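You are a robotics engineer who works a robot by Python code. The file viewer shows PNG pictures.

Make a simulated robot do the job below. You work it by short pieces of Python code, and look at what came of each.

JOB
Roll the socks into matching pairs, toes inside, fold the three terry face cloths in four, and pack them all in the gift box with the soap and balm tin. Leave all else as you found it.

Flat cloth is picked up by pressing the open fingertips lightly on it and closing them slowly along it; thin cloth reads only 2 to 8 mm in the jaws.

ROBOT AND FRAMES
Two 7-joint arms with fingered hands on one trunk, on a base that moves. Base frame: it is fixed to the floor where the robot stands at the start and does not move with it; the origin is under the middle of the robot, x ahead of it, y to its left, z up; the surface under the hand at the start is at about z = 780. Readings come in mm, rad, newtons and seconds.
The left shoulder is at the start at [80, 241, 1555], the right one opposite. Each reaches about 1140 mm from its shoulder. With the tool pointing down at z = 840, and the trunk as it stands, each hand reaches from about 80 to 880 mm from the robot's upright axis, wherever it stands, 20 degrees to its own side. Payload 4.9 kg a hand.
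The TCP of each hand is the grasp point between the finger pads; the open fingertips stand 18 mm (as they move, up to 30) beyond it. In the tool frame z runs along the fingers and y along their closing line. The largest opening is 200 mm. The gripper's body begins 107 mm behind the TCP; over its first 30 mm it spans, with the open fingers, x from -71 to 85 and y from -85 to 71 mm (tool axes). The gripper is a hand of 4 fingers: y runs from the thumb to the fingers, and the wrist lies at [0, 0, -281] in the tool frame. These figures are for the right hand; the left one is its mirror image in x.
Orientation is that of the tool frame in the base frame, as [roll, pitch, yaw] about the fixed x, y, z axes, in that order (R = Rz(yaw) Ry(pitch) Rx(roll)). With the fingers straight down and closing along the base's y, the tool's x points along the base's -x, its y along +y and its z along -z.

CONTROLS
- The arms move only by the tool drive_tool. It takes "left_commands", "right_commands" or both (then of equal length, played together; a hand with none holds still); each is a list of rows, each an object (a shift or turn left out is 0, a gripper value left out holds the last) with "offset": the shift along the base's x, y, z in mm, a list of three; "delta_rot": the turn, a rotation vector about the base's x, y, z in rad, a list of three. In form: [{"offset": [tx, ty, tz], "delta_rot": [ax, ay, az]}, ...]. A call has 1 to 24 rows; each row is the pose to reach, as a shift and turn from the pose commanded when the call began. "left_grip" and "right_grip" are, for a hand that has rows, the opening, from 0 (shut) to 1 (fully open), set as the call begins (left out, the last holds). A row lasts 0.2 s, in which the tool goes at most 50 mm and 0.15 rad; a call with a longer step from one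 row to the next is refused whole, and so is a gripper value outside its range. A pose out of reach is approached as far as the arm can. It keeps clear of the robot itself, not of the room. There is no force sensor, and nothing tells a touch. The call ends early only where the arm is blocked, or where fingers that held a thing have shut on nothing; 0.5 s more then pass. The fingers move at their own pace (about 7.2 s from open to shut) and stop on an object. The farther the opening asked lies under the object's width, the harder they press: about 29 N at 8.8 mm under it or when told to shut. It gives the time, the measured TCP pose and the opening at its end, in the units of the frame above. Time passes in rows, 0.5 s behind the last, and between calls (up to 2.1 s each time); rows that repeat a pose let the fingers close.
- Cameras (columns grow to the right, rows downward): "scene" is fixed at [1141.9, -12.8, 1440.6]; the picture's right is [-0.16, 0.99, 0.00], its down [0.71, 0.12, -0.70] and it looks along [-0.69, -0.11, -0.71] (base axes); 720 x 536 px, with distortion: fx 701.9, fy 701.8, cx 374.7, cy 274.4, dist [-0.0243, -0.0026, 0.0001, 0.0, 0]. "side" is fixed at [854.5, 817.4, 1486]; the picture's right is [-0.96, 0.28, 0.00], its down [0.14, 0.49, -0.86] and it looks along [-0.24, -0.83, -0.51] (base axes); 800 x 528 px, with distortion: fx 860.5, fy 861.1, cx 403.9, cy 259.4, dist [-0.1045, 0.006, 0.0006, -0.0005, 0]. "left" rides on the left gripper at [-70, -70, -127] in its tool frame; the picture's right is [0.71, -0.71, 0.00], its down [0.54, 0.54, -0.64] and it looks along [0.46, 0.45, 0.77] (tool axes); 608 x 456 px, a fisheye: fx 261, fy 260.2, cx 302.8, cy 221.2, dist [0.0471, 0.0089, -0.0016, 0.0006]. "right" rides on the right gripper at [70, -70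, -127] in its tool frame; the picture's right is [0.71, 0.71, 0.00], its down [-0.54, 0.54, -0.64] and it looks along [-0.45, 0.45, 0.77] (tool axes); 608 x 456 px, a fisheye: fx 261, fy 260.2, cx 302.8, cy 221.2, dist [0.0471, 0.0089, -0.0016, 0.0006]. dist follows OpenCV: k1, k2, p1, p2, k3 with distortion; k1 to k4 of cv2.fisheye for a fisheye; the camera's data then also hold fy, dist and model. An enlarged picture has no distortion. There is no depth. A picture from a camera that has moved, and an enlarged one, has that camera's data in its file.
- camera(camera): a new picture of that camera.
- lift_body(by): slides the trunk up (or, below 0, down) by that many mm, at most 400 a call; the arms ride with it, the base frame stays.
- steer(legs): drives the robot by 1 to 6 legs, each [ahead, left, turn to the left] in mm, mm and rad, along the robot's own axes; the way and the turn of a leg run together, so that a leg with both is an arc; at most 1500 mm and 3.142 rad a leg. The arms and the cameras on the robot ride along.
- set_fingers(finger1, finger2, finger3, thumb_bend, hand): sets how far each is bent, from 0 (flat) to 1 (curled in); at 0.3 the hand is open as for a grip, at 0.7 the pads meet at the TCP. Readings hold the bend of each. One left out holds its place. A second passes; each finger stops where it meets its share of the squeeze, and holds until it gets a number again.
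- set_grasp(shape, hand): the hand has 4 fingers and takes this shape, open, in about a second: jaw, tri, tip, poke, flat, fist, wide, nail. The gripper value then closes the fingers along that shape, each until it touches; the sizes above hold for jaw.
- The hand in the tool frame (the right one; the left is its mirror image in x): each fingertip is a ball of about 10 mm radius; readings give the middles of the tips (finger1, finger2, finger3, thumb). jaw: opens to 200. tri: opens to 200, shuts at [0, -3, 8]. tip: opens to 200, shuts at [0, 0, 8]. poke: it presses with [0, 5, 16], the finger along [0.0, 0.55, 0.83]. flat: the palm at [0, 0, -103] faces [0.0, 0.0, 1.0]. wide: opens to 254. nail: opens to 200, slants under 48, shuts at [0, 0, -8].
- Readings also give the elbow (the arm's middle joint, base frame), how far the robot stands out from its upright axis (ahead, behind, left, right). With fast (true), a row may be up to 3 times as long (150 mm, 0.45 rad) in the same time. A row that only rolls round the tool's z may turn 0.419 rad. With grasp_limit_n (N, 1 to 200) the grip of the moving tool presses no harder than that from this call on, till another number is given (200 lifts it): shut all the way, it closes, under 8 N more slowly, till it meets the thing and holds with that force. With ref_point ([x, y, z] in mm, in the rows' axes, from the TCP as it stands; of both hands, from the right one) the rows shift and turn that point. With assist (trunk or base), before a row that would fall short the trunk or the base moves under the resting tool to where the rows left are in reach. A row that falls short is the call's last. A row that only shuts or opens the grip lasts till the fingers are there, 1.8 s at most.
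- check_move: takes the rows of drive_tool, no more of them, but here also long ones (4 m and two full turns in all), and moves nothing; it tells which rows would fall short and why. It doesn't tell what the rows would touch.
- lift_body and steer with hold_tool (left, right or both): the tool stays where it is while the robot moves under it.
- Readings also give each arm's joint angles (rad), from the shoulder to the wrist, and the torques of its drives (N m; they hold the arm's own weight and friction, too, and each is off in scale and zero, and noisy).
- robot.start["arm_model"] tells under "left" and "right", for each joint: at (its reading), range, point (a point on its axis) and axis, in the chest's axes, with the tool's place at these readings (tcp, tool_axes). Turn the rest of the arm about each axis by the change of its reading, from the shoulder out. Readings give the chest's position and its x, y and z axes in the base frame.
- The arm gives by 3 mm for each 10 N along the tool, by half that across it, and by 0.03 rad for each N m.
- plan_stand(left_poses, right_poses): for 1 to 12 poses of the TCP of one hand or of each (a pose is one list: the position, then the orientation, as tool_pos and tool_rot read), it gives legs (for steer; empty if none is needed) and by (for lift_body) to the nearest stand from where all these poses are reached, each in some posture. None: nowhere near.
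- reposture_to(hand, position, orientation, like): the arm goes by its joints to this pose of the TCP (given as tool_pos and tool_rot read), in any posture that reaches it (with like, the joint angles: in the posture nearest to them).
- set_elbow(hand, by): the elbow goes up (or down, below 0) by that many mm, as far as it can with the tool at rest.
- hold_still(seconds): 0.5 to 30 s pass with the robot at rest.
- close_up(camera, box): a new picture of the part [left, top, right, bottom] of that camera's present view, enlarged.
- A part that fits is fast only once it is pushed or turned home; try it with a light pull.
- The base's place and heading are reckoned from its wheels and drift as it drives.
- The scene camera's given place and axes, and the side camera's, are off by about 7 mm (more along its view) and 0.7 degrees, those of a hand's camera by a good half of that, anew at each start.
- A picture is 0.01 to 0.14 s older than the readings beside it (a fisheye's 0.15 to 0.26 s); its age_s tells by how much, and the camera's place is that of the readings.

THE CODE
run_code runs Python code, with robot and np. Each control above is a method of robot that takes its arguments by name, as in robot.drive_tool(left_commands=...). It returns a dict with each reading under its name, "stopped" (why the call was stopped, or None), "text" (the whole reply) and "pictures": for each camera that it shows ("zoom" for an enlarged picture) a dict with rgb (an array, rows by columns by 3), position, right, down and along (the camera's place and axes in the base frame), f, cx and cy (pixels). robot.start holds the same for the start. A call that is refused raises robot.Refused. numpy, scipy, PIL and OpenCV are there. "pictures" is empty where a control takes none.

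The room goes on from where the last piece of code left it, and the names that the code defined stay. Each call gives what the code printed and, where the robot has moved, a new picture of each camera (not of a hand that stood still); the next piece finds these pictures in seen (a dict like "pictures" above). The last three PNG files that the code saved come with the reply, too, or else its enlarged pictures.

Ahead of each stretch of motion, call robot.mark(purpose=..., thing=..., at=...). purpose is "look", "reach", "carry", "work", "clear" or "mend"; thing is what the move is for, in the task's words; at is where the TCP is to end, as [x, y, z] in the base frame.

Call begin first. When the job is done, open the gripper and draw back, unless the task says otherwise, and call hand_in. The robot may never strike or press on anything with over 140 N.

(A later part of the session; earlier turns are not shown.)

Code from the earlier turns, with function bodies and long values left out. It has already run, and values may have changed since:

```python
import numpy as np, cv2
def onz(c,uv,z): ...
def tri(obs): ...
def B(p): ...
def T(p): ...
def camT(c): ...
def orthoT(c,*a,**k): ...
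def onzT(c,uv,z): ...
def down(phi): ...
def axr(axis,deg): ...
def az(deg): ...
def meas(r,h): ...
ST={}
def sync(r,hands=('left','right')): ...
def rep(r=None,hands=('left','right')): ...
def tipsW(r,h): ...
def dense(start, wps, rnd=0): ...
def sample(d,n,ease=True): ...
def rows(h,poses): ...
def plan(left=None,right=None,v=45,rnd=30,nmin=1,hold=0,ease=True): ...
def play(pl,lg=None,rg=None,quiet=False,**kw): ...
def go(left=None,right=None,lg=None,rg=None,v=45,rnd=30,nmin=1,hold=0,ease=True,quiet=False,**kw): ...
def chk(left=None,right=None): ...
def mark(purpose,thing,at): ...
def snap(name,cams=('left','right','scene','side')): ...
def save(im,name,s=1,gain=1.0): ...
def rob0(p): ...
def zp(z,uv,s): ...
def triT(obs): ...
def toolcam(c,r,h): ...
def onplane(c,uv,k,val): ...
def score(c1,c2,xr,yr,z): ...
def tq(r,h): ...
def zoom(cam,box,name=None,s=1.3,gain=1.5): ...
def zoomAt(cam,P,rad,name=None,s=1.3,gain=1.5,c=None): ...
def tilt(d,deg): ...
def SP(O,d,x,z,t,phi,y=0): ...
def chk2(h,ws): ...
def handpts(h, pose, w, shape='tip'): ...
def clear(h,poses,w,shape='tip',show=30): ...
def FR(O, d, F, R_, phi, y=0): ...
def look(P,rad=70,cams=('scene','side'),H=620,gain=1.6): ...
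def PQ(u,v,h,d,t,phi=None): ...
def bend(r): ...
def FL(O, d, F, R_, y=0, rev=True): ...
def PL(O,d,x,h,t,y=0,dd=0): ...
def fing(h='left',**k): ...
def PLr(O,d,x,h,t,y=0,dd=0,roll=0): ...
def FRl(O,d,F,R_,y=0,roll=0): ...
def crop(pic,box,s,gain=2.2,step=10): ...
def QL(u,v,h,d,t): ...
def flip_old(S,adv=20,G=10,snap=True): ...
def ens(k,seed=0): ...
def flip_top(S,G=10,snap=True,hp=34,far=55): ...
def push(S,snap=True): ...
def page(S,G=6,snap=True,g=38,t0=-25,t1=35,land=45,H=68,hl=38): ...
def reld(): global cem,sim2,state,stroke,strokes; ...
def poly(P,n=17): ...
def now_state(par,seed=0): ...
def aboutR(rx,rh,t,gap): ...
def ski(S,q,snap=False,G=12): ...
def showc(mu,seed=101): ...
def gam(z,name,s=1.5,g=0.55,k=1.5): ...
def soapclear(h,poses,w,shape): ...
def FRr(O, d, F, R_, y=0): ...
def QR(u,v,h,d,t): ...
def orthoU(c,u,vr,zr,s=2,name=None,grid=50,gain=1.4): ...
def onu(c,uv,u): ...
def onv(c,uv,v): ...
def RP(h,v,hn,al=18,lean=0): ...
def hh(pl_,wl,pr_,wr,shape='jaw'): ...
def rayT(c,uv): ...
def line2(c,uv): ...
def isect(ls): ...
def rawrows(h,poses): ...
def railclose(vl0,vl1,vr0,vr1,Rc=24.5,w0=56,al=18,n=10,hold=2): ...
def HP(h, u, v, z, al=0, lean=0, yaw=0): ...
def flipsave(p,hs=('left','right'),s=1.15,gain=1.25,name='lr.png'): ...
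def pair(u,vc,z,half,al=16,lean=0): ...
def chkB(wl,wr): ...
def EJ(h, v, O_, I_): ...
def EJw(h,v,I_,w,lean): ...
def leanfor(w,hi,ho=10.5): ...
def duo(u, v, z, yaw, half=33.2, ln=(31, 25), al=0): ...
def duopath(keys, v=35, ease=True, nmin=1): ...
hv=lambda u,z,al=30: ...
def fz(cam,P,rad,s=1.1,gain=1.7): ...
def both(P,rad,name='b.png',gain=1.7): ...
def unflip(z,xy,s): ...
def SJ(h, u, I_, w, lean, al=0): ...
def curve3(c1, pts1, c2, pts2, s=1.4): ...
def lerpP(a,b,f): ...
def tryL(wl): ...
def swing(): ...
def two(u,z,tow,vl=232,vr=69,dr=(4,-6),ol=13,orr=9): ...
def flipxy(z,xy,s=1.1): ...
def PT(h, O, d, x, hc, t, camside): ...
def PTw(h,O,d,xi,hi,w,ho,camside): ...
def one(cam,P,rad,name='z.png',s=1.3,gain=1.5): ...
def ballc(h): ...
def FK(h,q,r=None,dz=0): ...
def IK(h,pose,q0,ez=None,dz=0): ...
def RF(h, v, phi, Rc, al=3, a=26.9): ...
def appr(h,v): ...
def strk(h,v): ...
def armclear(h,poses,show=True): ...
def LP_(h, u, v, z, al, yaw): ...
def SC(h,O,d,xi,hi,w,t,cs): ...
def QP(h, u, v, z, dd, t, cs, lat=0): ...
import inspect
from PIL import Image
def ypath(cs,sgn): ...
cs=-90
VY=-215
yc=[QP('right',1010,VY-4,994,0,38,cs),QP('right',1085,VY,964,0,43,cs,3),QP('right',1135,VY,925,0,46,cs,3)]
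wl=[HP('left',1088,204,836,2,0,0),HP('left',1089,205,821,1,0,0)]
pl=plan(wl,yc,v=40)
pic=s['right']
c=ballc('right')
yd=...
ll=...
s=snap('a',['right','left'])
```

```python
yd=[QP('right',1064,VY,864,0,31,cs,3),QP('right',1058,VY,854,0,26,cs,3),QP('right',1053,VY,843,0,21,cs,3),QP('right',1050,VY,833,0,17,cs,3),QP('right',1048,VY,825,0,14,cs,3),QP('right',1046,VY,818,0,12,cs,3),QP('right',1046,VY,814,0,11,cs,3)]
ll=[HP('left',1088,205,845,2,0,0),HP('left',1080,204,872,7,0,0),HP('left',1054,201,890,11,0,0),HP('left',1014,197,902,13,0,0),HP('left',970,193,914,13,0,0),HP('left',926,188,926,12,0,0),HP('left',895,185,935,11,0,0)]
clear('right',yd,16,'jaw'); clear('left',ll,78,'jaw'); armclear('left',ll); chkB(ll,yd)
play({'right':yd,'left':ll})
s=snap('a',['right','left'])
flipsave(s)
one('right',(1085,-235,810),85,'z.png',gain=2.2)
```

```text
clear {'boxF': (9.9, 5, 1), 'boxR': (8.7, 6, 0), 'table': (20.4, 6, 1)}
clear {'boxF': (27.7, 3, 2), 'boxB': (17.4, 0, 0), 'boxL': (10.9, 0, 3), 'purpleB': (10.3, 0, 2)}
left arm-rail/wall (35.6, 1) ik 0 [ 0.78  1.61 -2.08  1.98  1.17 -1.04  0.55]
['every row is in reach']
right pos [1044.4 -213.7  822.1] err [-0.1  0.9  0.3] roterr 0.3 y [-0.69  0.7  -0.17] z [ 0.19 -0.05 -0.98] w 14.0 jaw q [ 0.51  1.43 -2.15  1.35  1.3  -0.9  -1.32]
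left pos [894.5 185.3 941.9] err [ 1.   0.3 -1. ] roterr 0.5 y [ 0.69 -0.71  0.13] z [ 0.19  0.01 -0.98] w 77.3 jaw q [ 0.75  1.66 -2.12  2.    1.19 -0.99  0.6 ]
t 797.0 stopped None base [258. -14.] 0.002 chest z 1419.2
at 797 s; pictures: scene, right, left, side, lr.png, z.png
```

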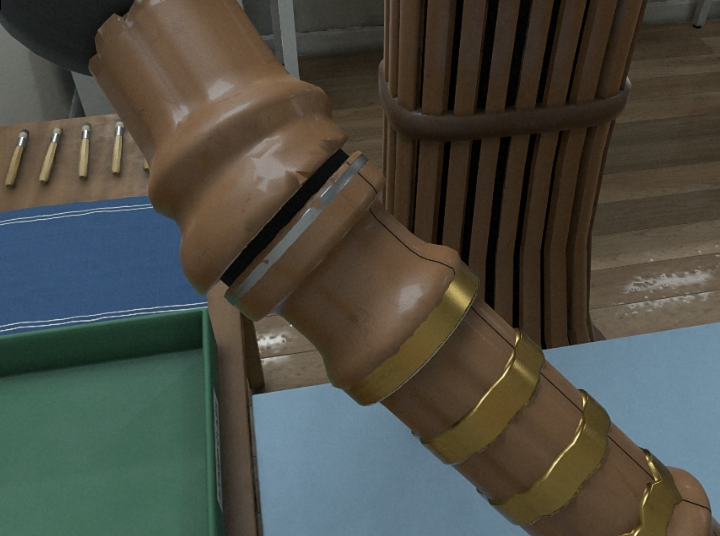

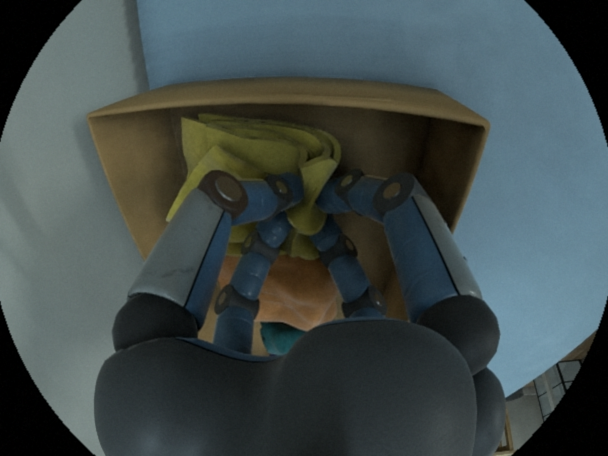

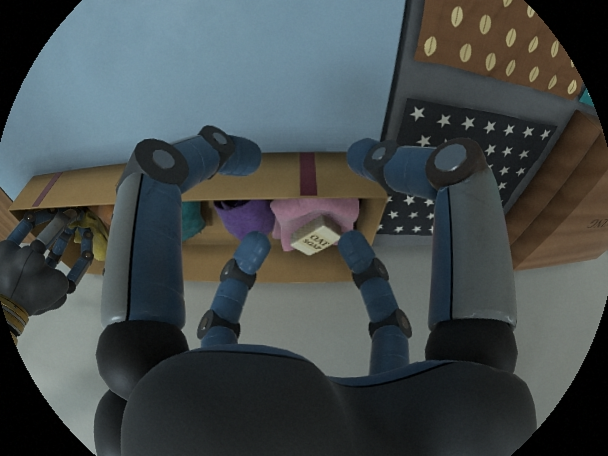

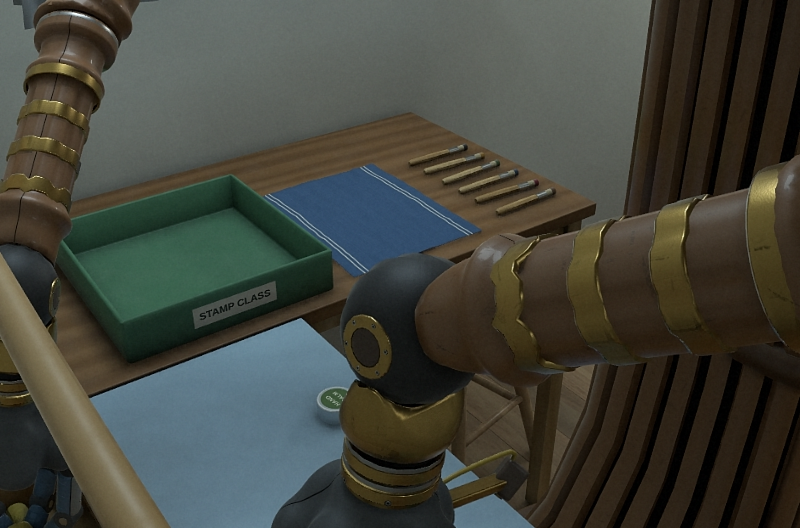

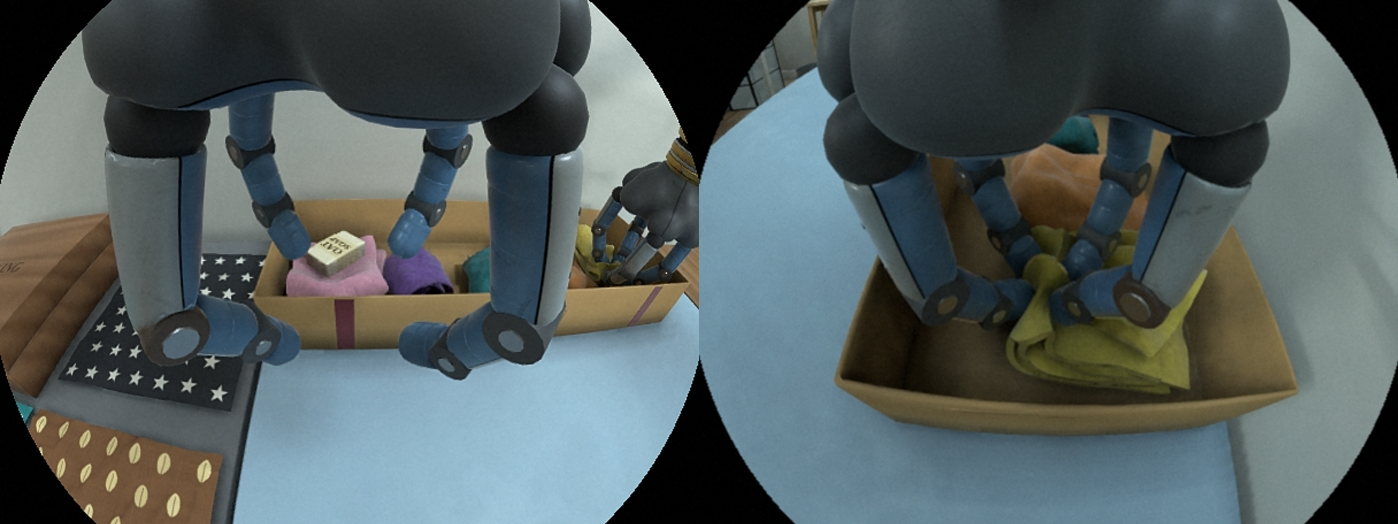

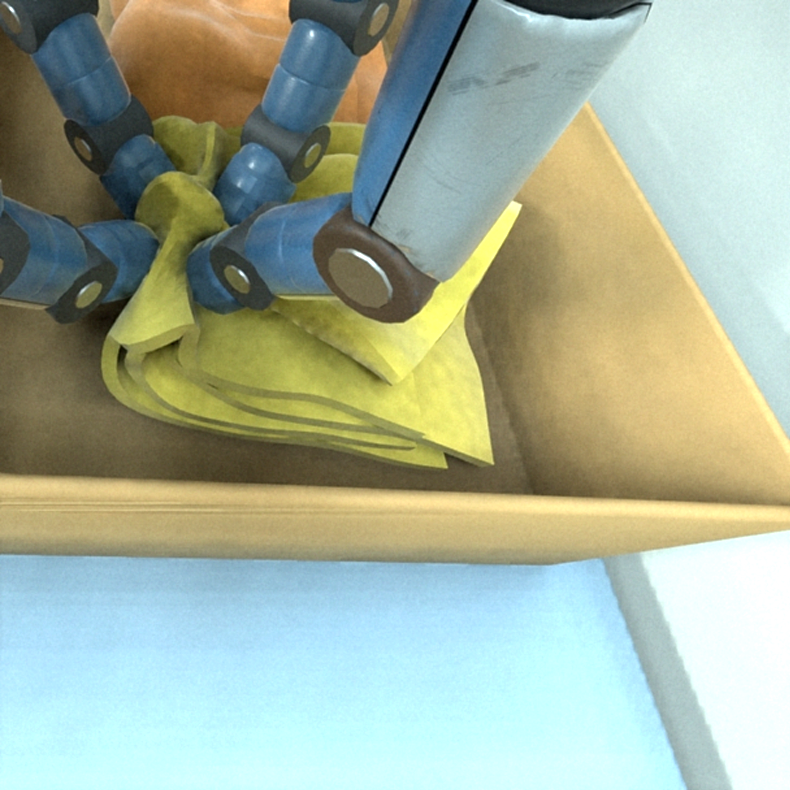

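```python
r3=[QP('right',u,VY+dv,z,0,t,cs,3) for u,dv,z,t in ((1046,0,814.5,10.5),(1045,0,815.5,10),(1044,0,817,9),(1043,0,820,8),(1042,0,823,7),(1042,1,828,6),(1042,1,838,6),(1043,1,856,7),(1043,1,879,9),(1040,1,898,12))]
for p,w in zip(r3,[19,24,30,35,41,46,52,52,52,52]): clear('right',[p],w,'jaw')
armclear('right',r3)
mark('clear','yellow face cloth',(1040,VY,898))
play({'right':r3},rg=0.26)
s=snap('a',['right']); pic=s['right']
Image.fromarray(np.clip(pic['rgb']*1.6,0,255).astype(np.uint8)).resize((1216,912),Image.LANCZOS).save('v_right.png')
orthoT(pic,(940,1190),(-300,0),810,3,'o.png',20,1.8)
one('right',(1085,-215,810),85,'z.png',gain=2.0)
```

```text
clear {'boxF': (10.0, 0, 1), 'boxR': (8.6, 0, 0), 'table': (20.8, 0, 1)}
clear {'boxF': (8.9, 0, 1), 'boxR': (8.3, 0, 0), 'table': (21.5, 0, 1)}
clear {'boxF': (8.4, 0, 1), 'boxR': (8.1, 0, 0), 'table': (22.8, 0, 1)}
clear {'boxF': (9.1, 0, 1), 'boxR': (8.5, 0, 0), 'table': (25.8, 0, 1)}
clear {'boxF': (10.1, 0, 1), 'boxR': (8.5, 0, 0), 'table': (28.7, 0, 1)}
clear {'boxF': (12.5, 0, 1), 'boxR': (10.5, 0, 0)}
clear {'boxF': (15.8, 0, 1), 'boxR': (11.9, 0, 0)}
clear {'boxF': (24.1, 0, 1), 'boxR': (18.3, 0, 0)}
clear {}
clear {}
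right arm-rail/wall (48.2, 9) ik 0 [ 0.56  1.54 -2.09  1.5   1.34 -0.98 -1.29]
right pos [1038.8 -212.7  905.3] err [ 0.4  0.8 -0.5] roterr 0.2 y [-0.69  0.7  -0.18] z [ 0.21 -0.05 -0.98] w 51.9 jaw q [ 0.57  1.55 -2.09  1.52  1.32 -0.98 -1.27]
t 799.5 stopped None base [258. -14.] 0.002 chest z 1419.7
at 800 s; pictures: scene, right, side, v_right.png, o.png, z.png
```

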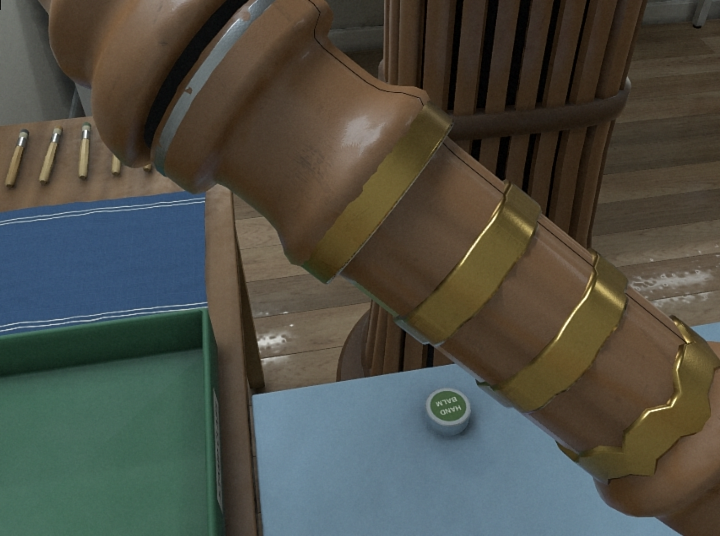

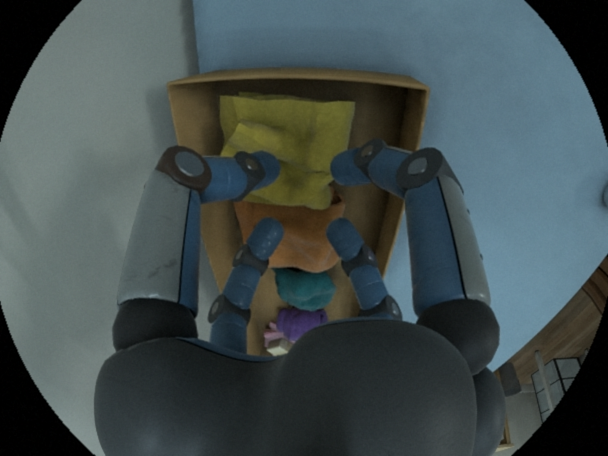

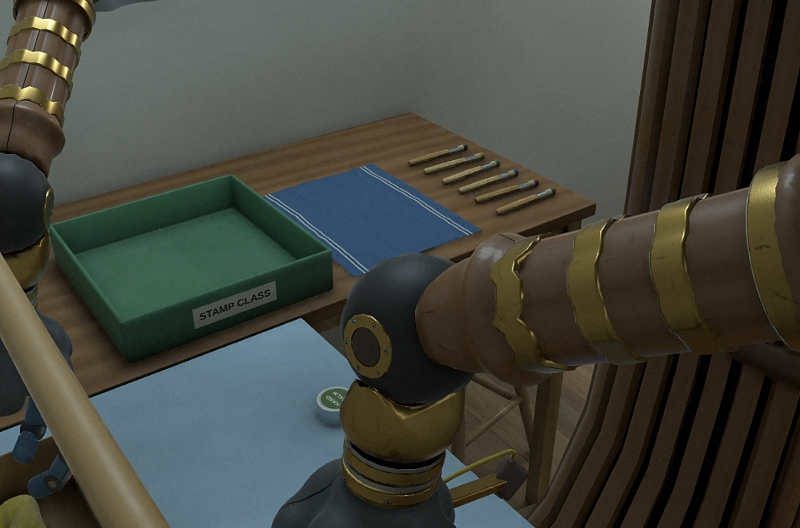

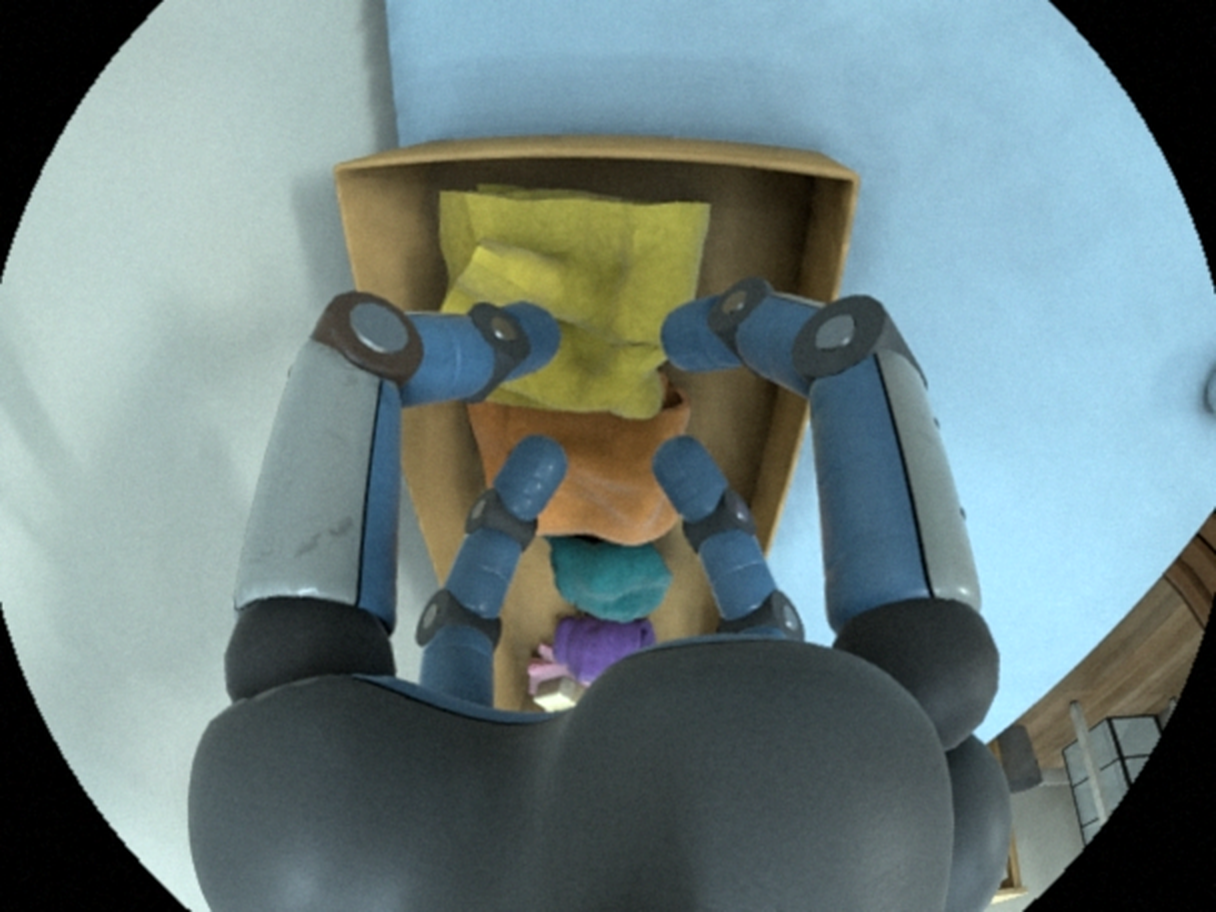

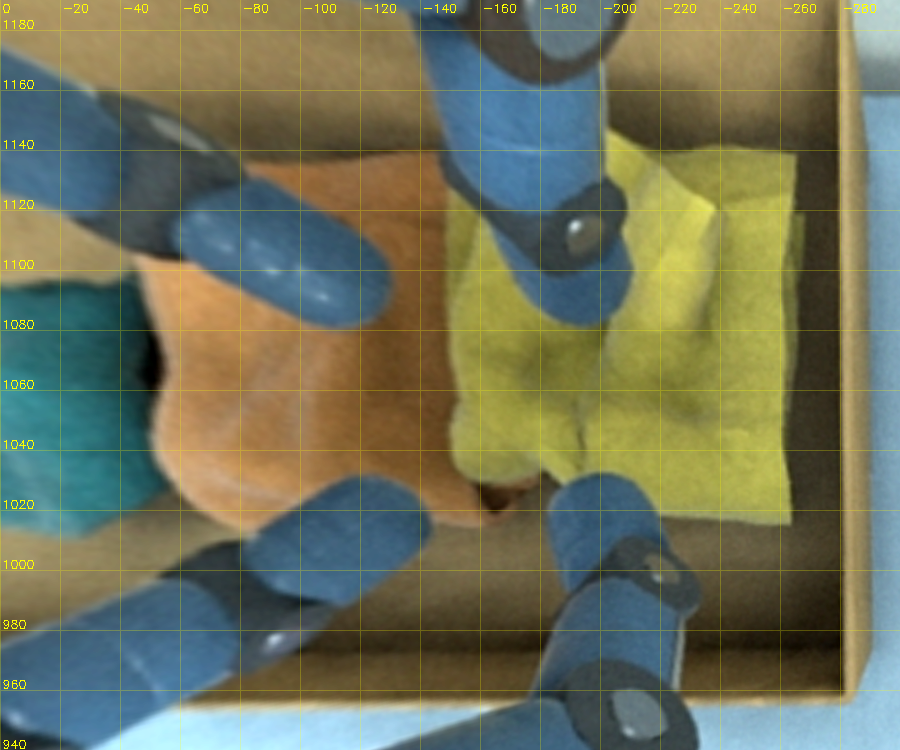

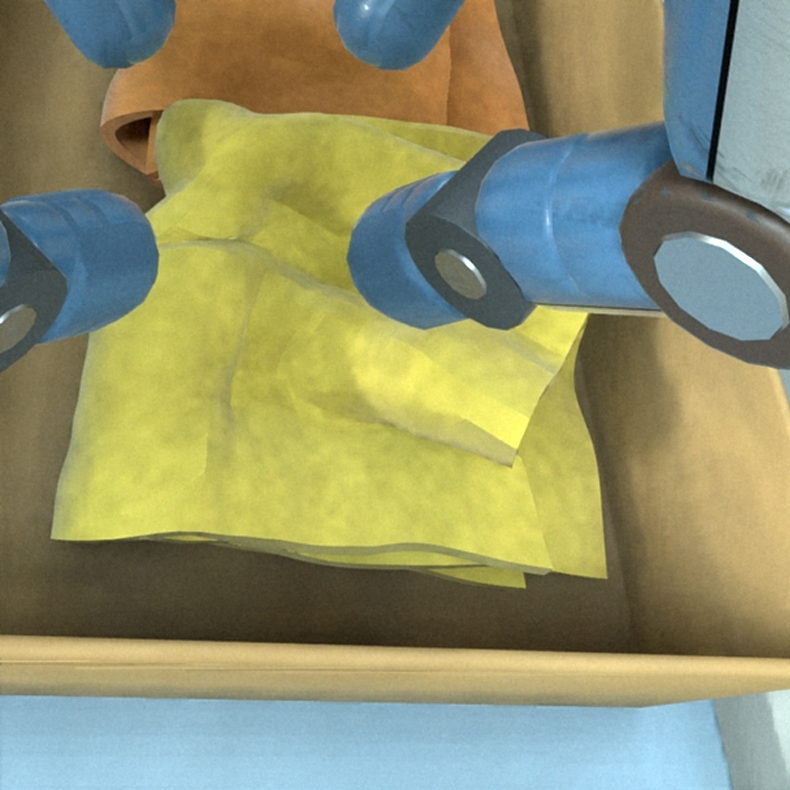

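```python
one('left',(1085,-160,815),130,'z.png',gain=1.9)
one('side',(1040,-200,830),90,'z2.png',gain=2.0)
one('right',(1080,-110,815),80,'z3.png',gain=2.0)
```

```text
at 800 s; pictures: z.png, z2.png, z3.png
```

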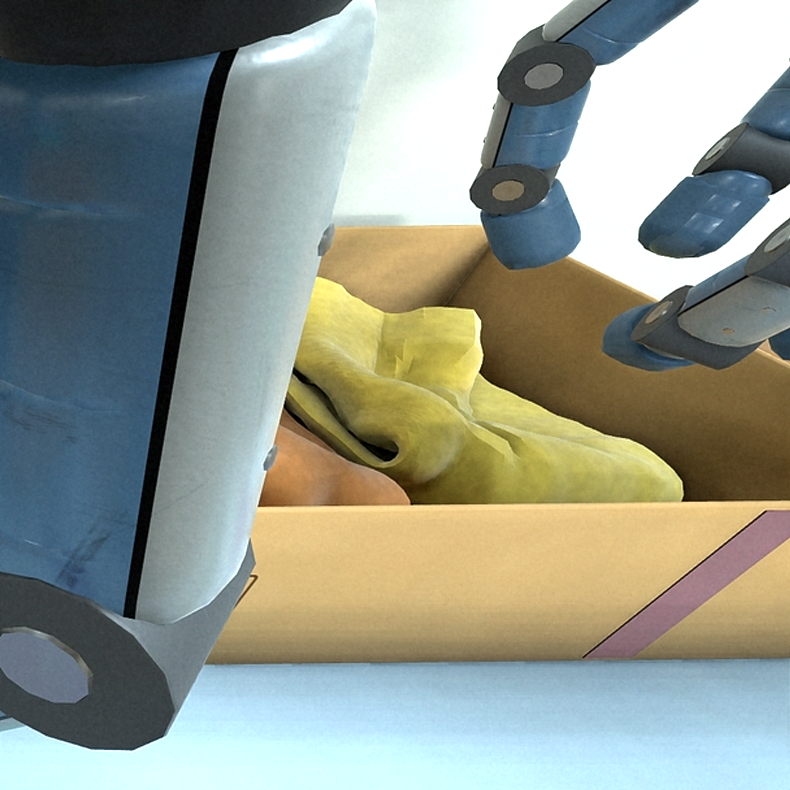

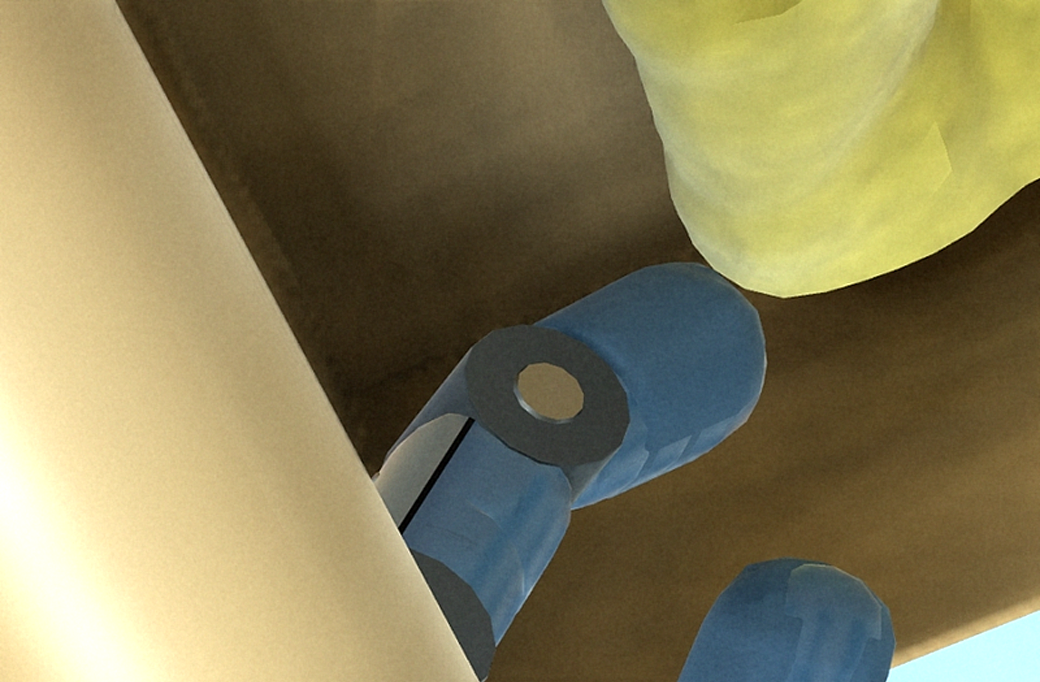

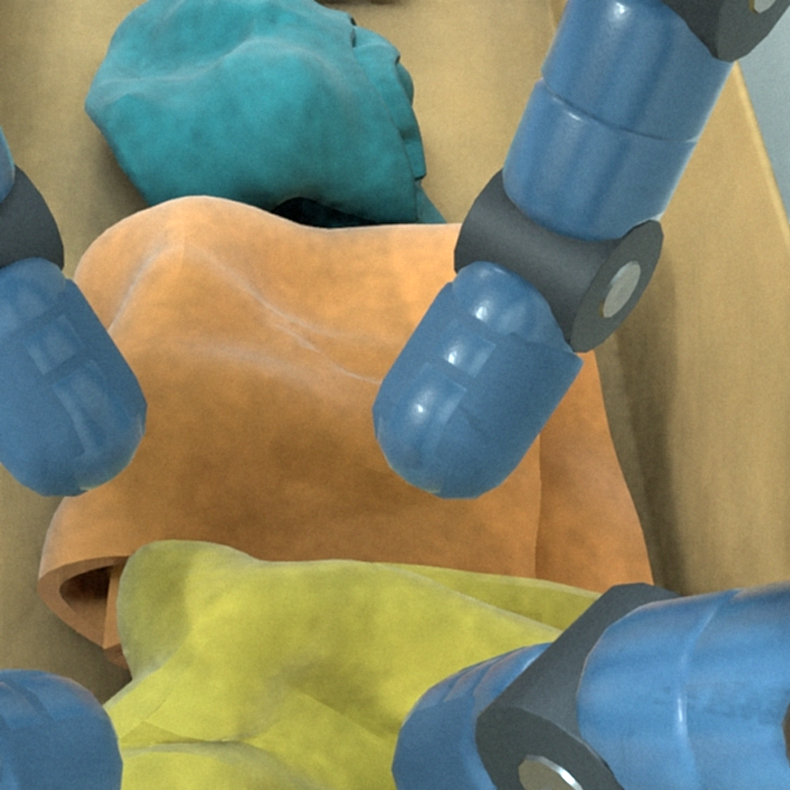

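```python
zl=one('left',(1085,-160,815),130,'z.png',gain=1.9)
print(type(zl), zl.keys() if isinstance(zl,dict) else zl)
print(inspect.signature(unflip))
```

```text
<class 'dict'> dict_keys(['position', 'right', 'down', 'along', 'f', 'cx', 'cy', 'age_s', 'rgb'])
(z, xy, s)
at 800 s; pictures: z.png
```

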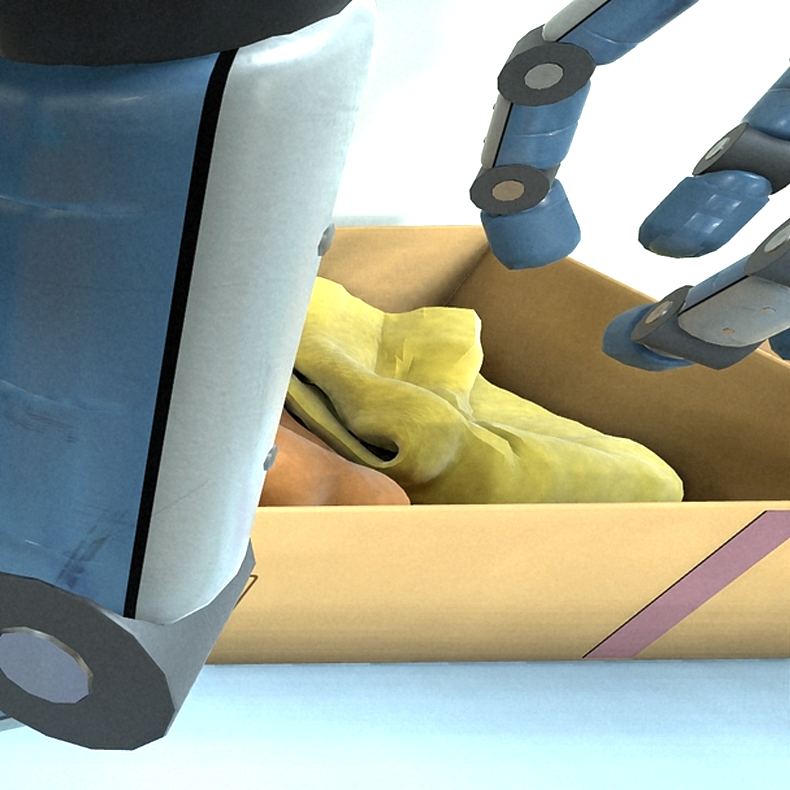

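```python
a=unflip(zl,(475,312),1.3)
print(a, triT([(zl,a),(pic,(479/2,245/2))]))
for xy in ((322,280),(385,312),(420,308),(400,455),(682,485)):
    a=unflip(zl,xy,1.3); print(xy,[np.round(onzT(zl,a,z)).astype(int).tolist() for z in (810,825,840,855)])
```

```text
[241.61538462 367.        ] (array([1110.5, -244.9,  841.8]), array([5.5, 5.5]))
(322, 280) [[1209, -260, 810], [1182, -232, 825], [1154, -204, 840], [1127, -176, 855]]
(385, 312) [[1174, -268, 810], [1148, -240, 825], [1123, -211, 840], [1098, -182, 855]]
(420, 308) [[1177, -290, 810], [1152, -260, 825], [1126, -230, 840], [1101, -200, 855]]
(400, 455) [[1055, -183, 810], [1037, -160, 825], [1019, -136, 840], [1001, -113, 855]]
(682, 485) [[1035, -282, 810], [1018, -253, 825], [1002, -223, 840], [985, -193, 855]]
at 800 s; pictures: none, as the robot has not moved
```

```python
wr=[HP('right',930,-218,903,0,0,90),HP('right',700,-229,880,0,0,90),HP('right',658.5,-232,848,0,0,90)]
pl=plan(None,wr,v=48)
print(np.round(np.degrees((wr[0][1]*ST['right'][1].inv()).magnitude())))
clear('right',pl['right'],70,'jaw'); armclear('right',pl['right']); chk2('right',wr+[HP('right',658.5,-232,794,0,0,90)])
mark('reach','balm tin',(658.5,-232,802))
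play(pl,rg=0.35)
s=snap('a',['right']); pic=s['right']
orthoT(pic,(600,720),(-290,-170),806,6,'o.png',10,1.2)
```

```text
12.0
clear {'boxF': (27.8, 0, 1), 'yellow': (19.6, 9, 3)}
right arm-rail/wall (53.1, 0) ik 0 [ 0.91  1.48 -2.35  2.3   0.92 -1.09 -0.76]
right ['every row is in reach']
right pos [ 658.8 -230.9  855.9] err [ 0.3  1.1 -0.1] roterr 0.4 y [-0.71  0.71 -0.  ] z [ 0.01  0.   -1.  ] w 69.6 jaw q [ 0.9   1.49 -2.36  2.32  0.9  -1.09 -0.73]
t 802.0 stopped None base [258. -14.] 0.002 chest z 1419.3
at 802 s; pictures: scene, right, side, o.png
```

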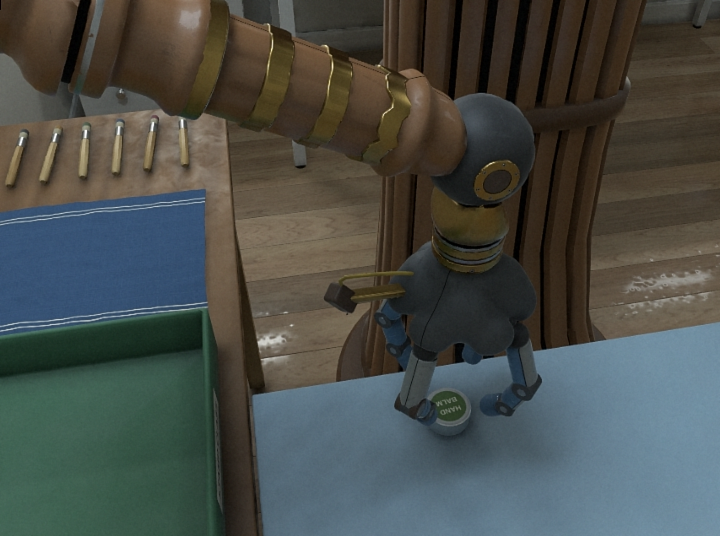

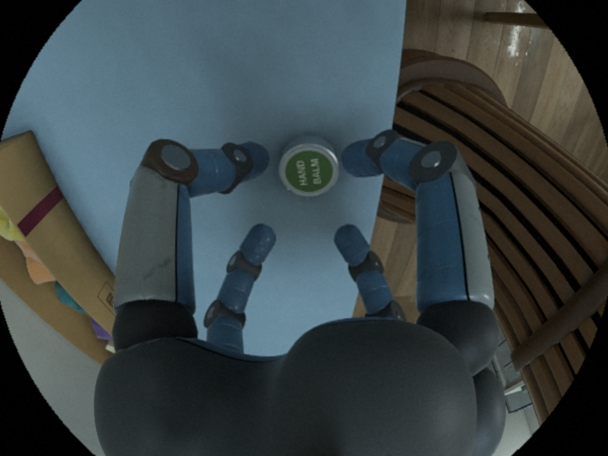

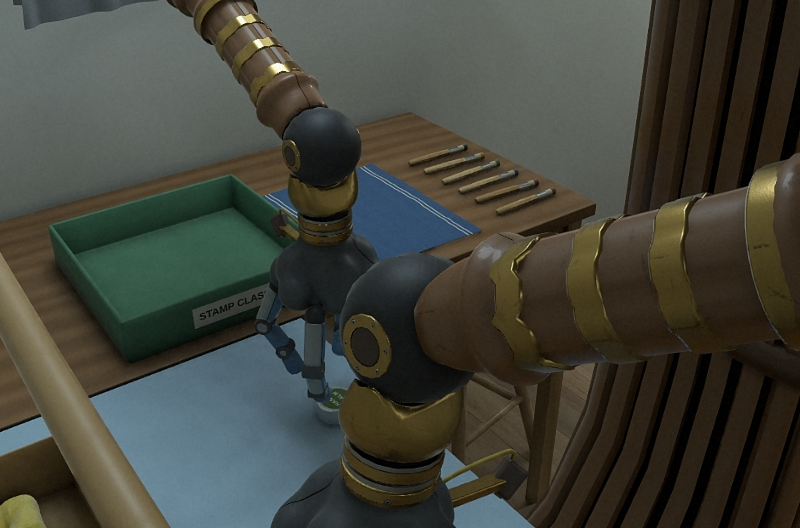

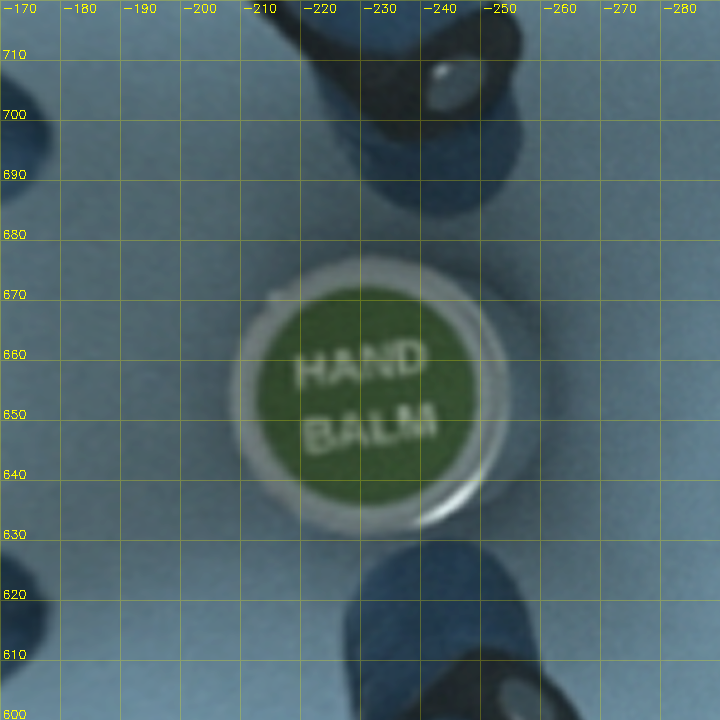

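```python
g=HP('right',656,-232.5,794,0,0,90)
go(None,[HP('right',656.5,-232.5,820,0,0,90),g],v=26,rg=0.32)
play({'right':[g]*4},rg=0.0,grasp_limit_n=10)
r=ST['r']; print(r['right_fingertips'])
s=snap('a',['right'])
Image.fromarray(np.clip(s['right']['rgb']*1.4,0,255).astype(np.uint8)).resize((912,684),Image.LANCZOS).save('v_right.png')
```

```text
right pos [ 656.1 -231.6  801.2] err [ 0.1  0.9 -0.8] roterr 0.2 y [-0.71  0.71 -0.  ] z [ 0.  0. -1.] w 62.4 jaw q [ 0.89  1.4  -2.43  2.22  0.82 -1.05 -0.74]
t 803.0 stopped None base [258. -14.] 0.002 chest z 1419.3
right pos [ 656.2 -231.7  801.7] err [ 0.2  0.8 -0.3] roterr 0.3 y [-0.71  0.71 -0.  ] z [ 0.  0. -1.] w 44.7 jaw q [ 0.89  1.4  -2.43  2.22  0.82 -1.05 -0.74]
t 805.0 stopped None base [258. -14.] 0.002 chest z 1419.3
[[31.0, 0.4, 7.2], [0.3, 32.5, 7.6], [-32.7, 0.5, 8.8], [-0.5, -31.6, 8.3]]
at 805 s; pictures: scene, right, side, v_right.png
```

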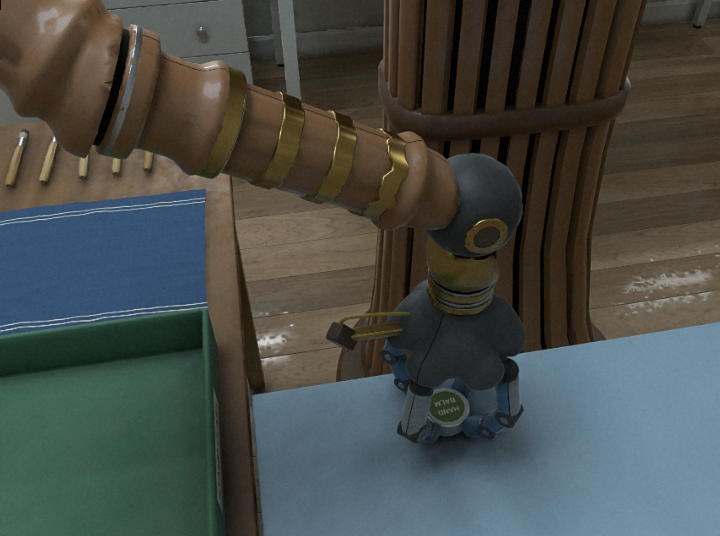

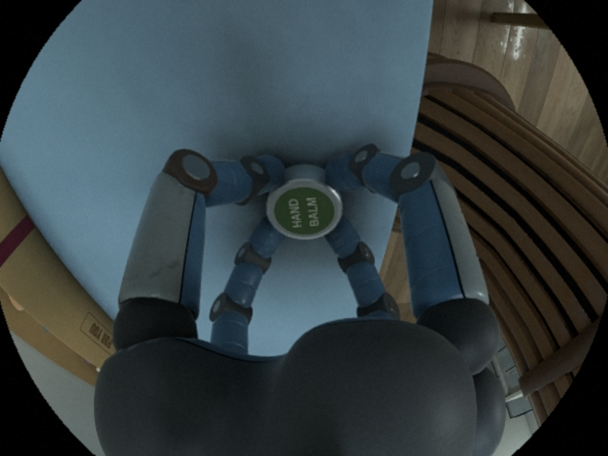

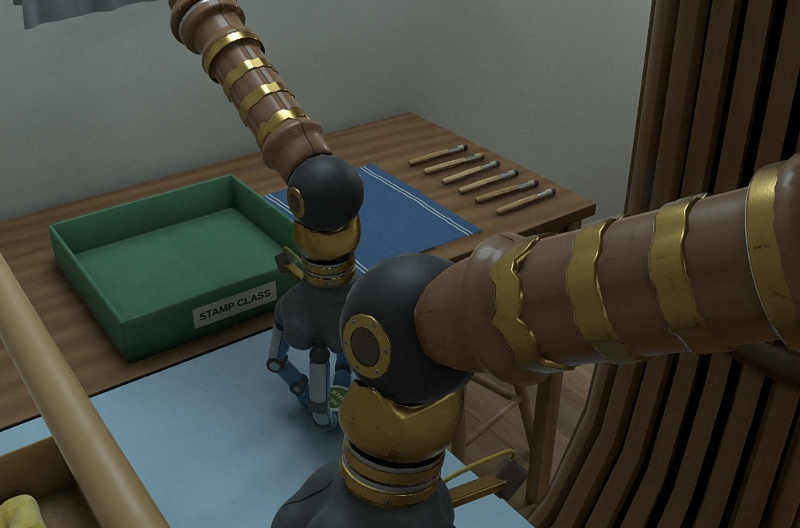

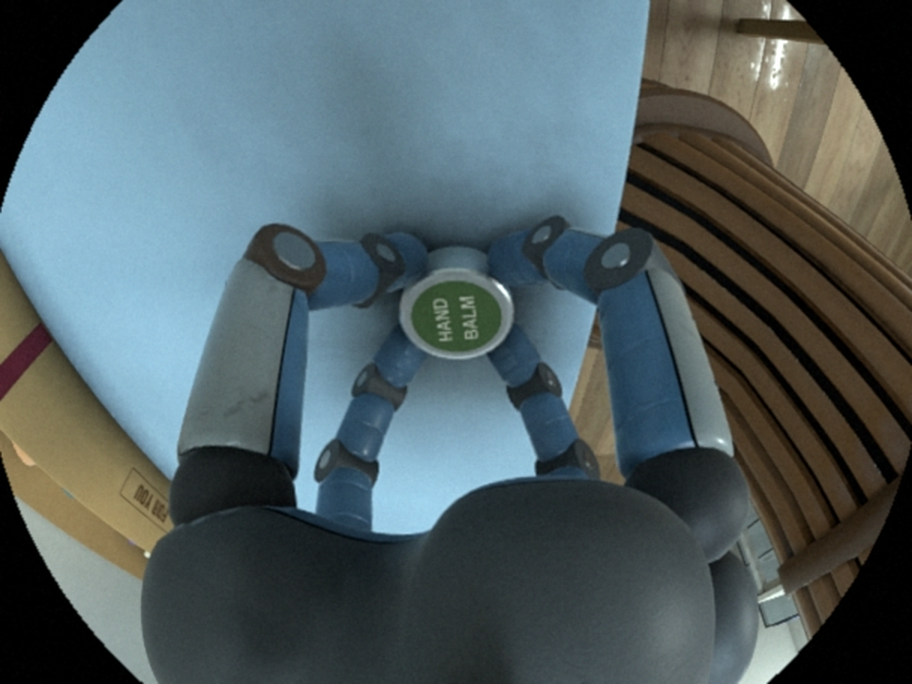

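```python
print(np.degrees((QP('right',0,0,0,0,0,-90)[1]*g[1].inv()).magnitude()))
wr=[QP('right',662,-232,840,0,0,-90),QP('right',770,-228,890,0,2,-90),QP('right',940,-220,897,0,9,-90),QP('right',1045,-216,890,0,13,-90),QP('right',1095,-214,868,0,7,-90)]
pl=plan(None,wr,v=45)
clear('right',pl['right'],45,'jaw'); armclear('right',pl['right']); chk2('right',wr+[QP('right',1098,-203,818,0,2,-90)])
mark('carry','balm tin',(1098,-203,826))
play(pl)
s=snap('a',['right'])
Image.fromarray(np.clip(s['right']['rgb']*1.6,0,255).astype(np.uint8)).resize((1216,912),Image.LANCZOS).save('v_right.png')
one('left',(1085,-180,825),130,'z.png',gain=1.9)
```

```text
1.90833280887811e-14
clear {'boxF': (21.1, 8, 0), 'boxR': (25.5, 11, 0), 'yellow': (8.0, 0, 0), 'tin': (3.7, 0, 1), 'table': (27.8, 0, 0)}
right arm-rail/wall (33.7, 11) ik 0 [ 0.46  1.42 -2.    1.13  1.52 -1.02 -1.62]
right ['every row is in reach']
right pos [1094.  -213.4  875.9] err [-0.   0.6 -0. ] roterr 0.3 y [-0.7   0.71 -0.08] z [ 0.12  0.01 -0.99] w 44.7 jaw q [ 0.47  1.44 -2.03  1.17  1.53 -1.   -1.6 ]
t 808.0 stopped None base [258. -14.] 0.002 chest z 1418.6
at 808 s; pictures: scene, right, side, v_right.png, z.png
```

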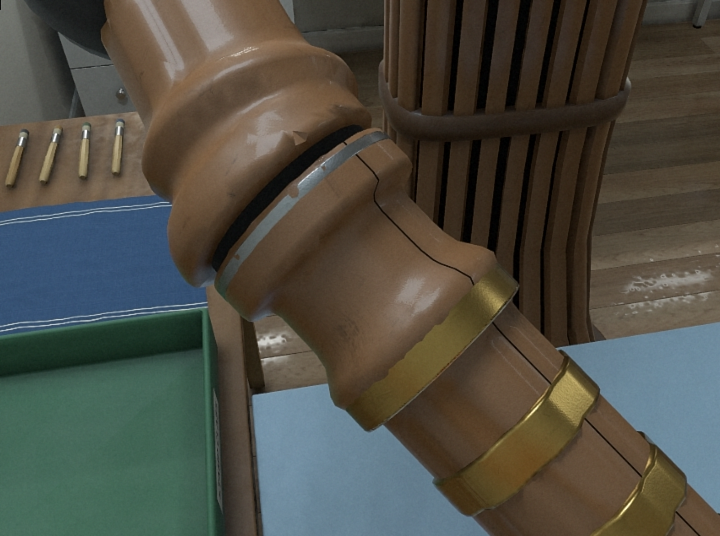

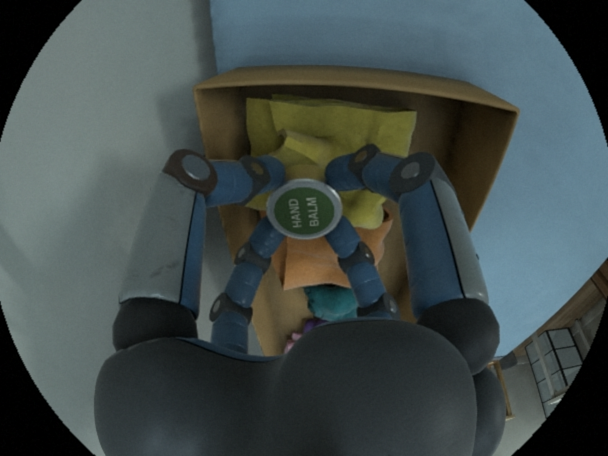

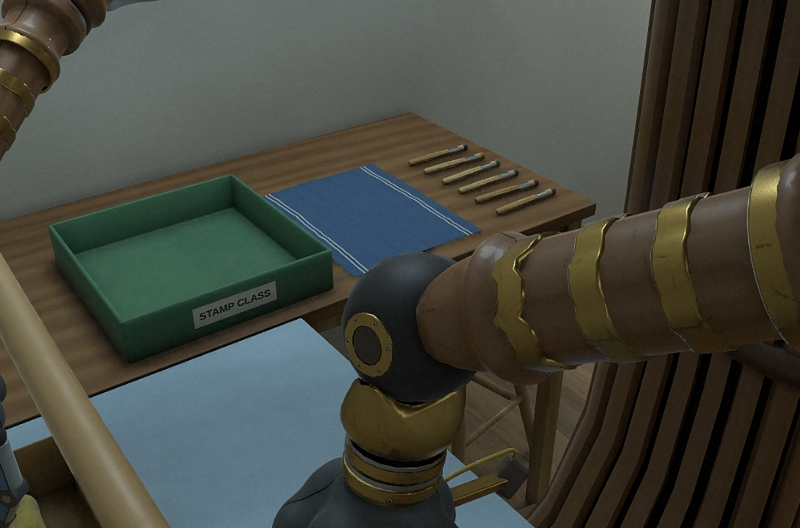

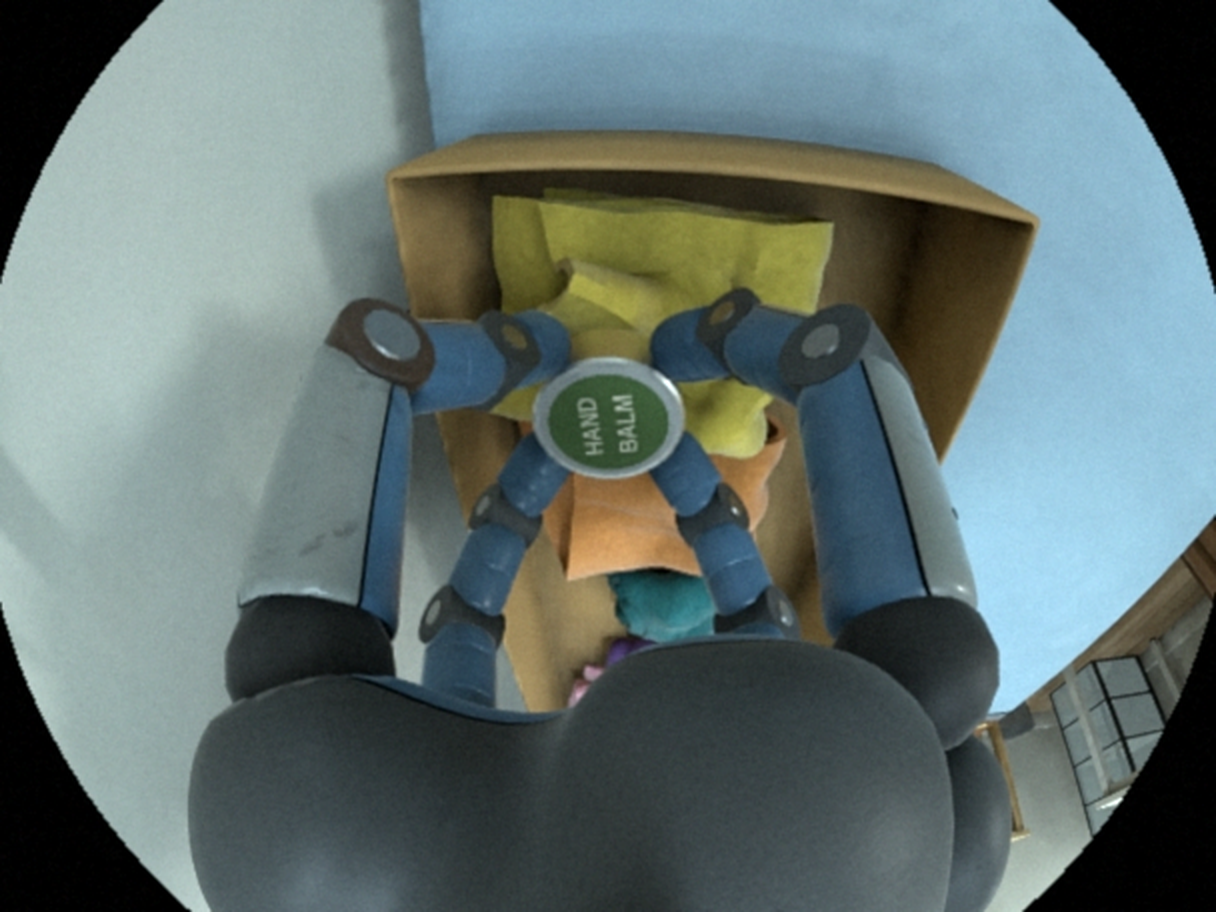

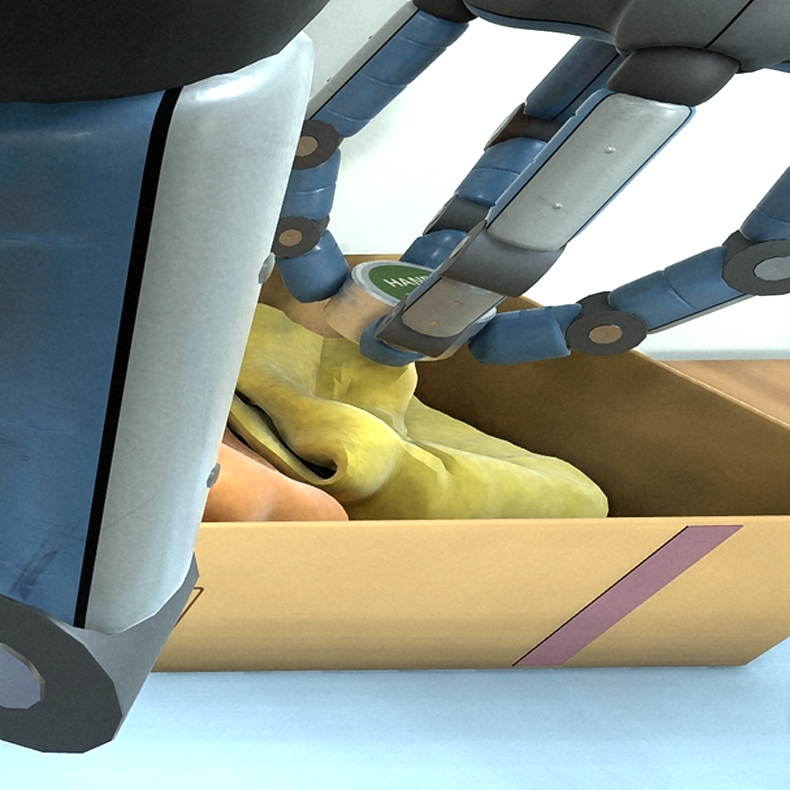

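```python
tr=[QP('right',u,v,z,0,t,-90) for u,v,z,t in ((1096,-218,856,5),(1096,-216,845,3.5),(1096,-211,835,2),(1095,-206,827,1),(1095,-204,822,1))]
clear('right',tr,45,'jaw'); clear('right',tr[-1:],62,'jaw')
play({'right':tr})
s=snap('a',['right'])
Image.fromarray(np.clip(s['right']['rgb']*1.6,0,255).astype(np.uint8)).resize((1216,912),Image.LANCZOS).save('v_right.png')
one('left',(1085,-180,825),130,'z.png',gain=1.9)
```

```text
clear {'boxB': (10.3, 4, 2), 'boxR': (13.3, 1, 0), 'wall': (28.2, 3, 4)}
clear {'boxB': (6.9, 0, 2), 'boxR': (13.0, 0, 0), 'wall': (27.8, 0, 2)}
right pos [1095.2 -203.4  829.3] err [ 0.3  0.6 -0.7] roterr 0.2 y [-0.71  0.71 -0.02] z [ 0.02 -0.   -1.  ] w 44.7 jaw q [ 0.36  1.34 -2.    0.92  1.63 -1.07 -1.76]
t 809.5 stopped None base [258. -14.] 0.002 chest z 1419.7
at 810 s; pictures: scene, right, side, v_right.png, z.png
```

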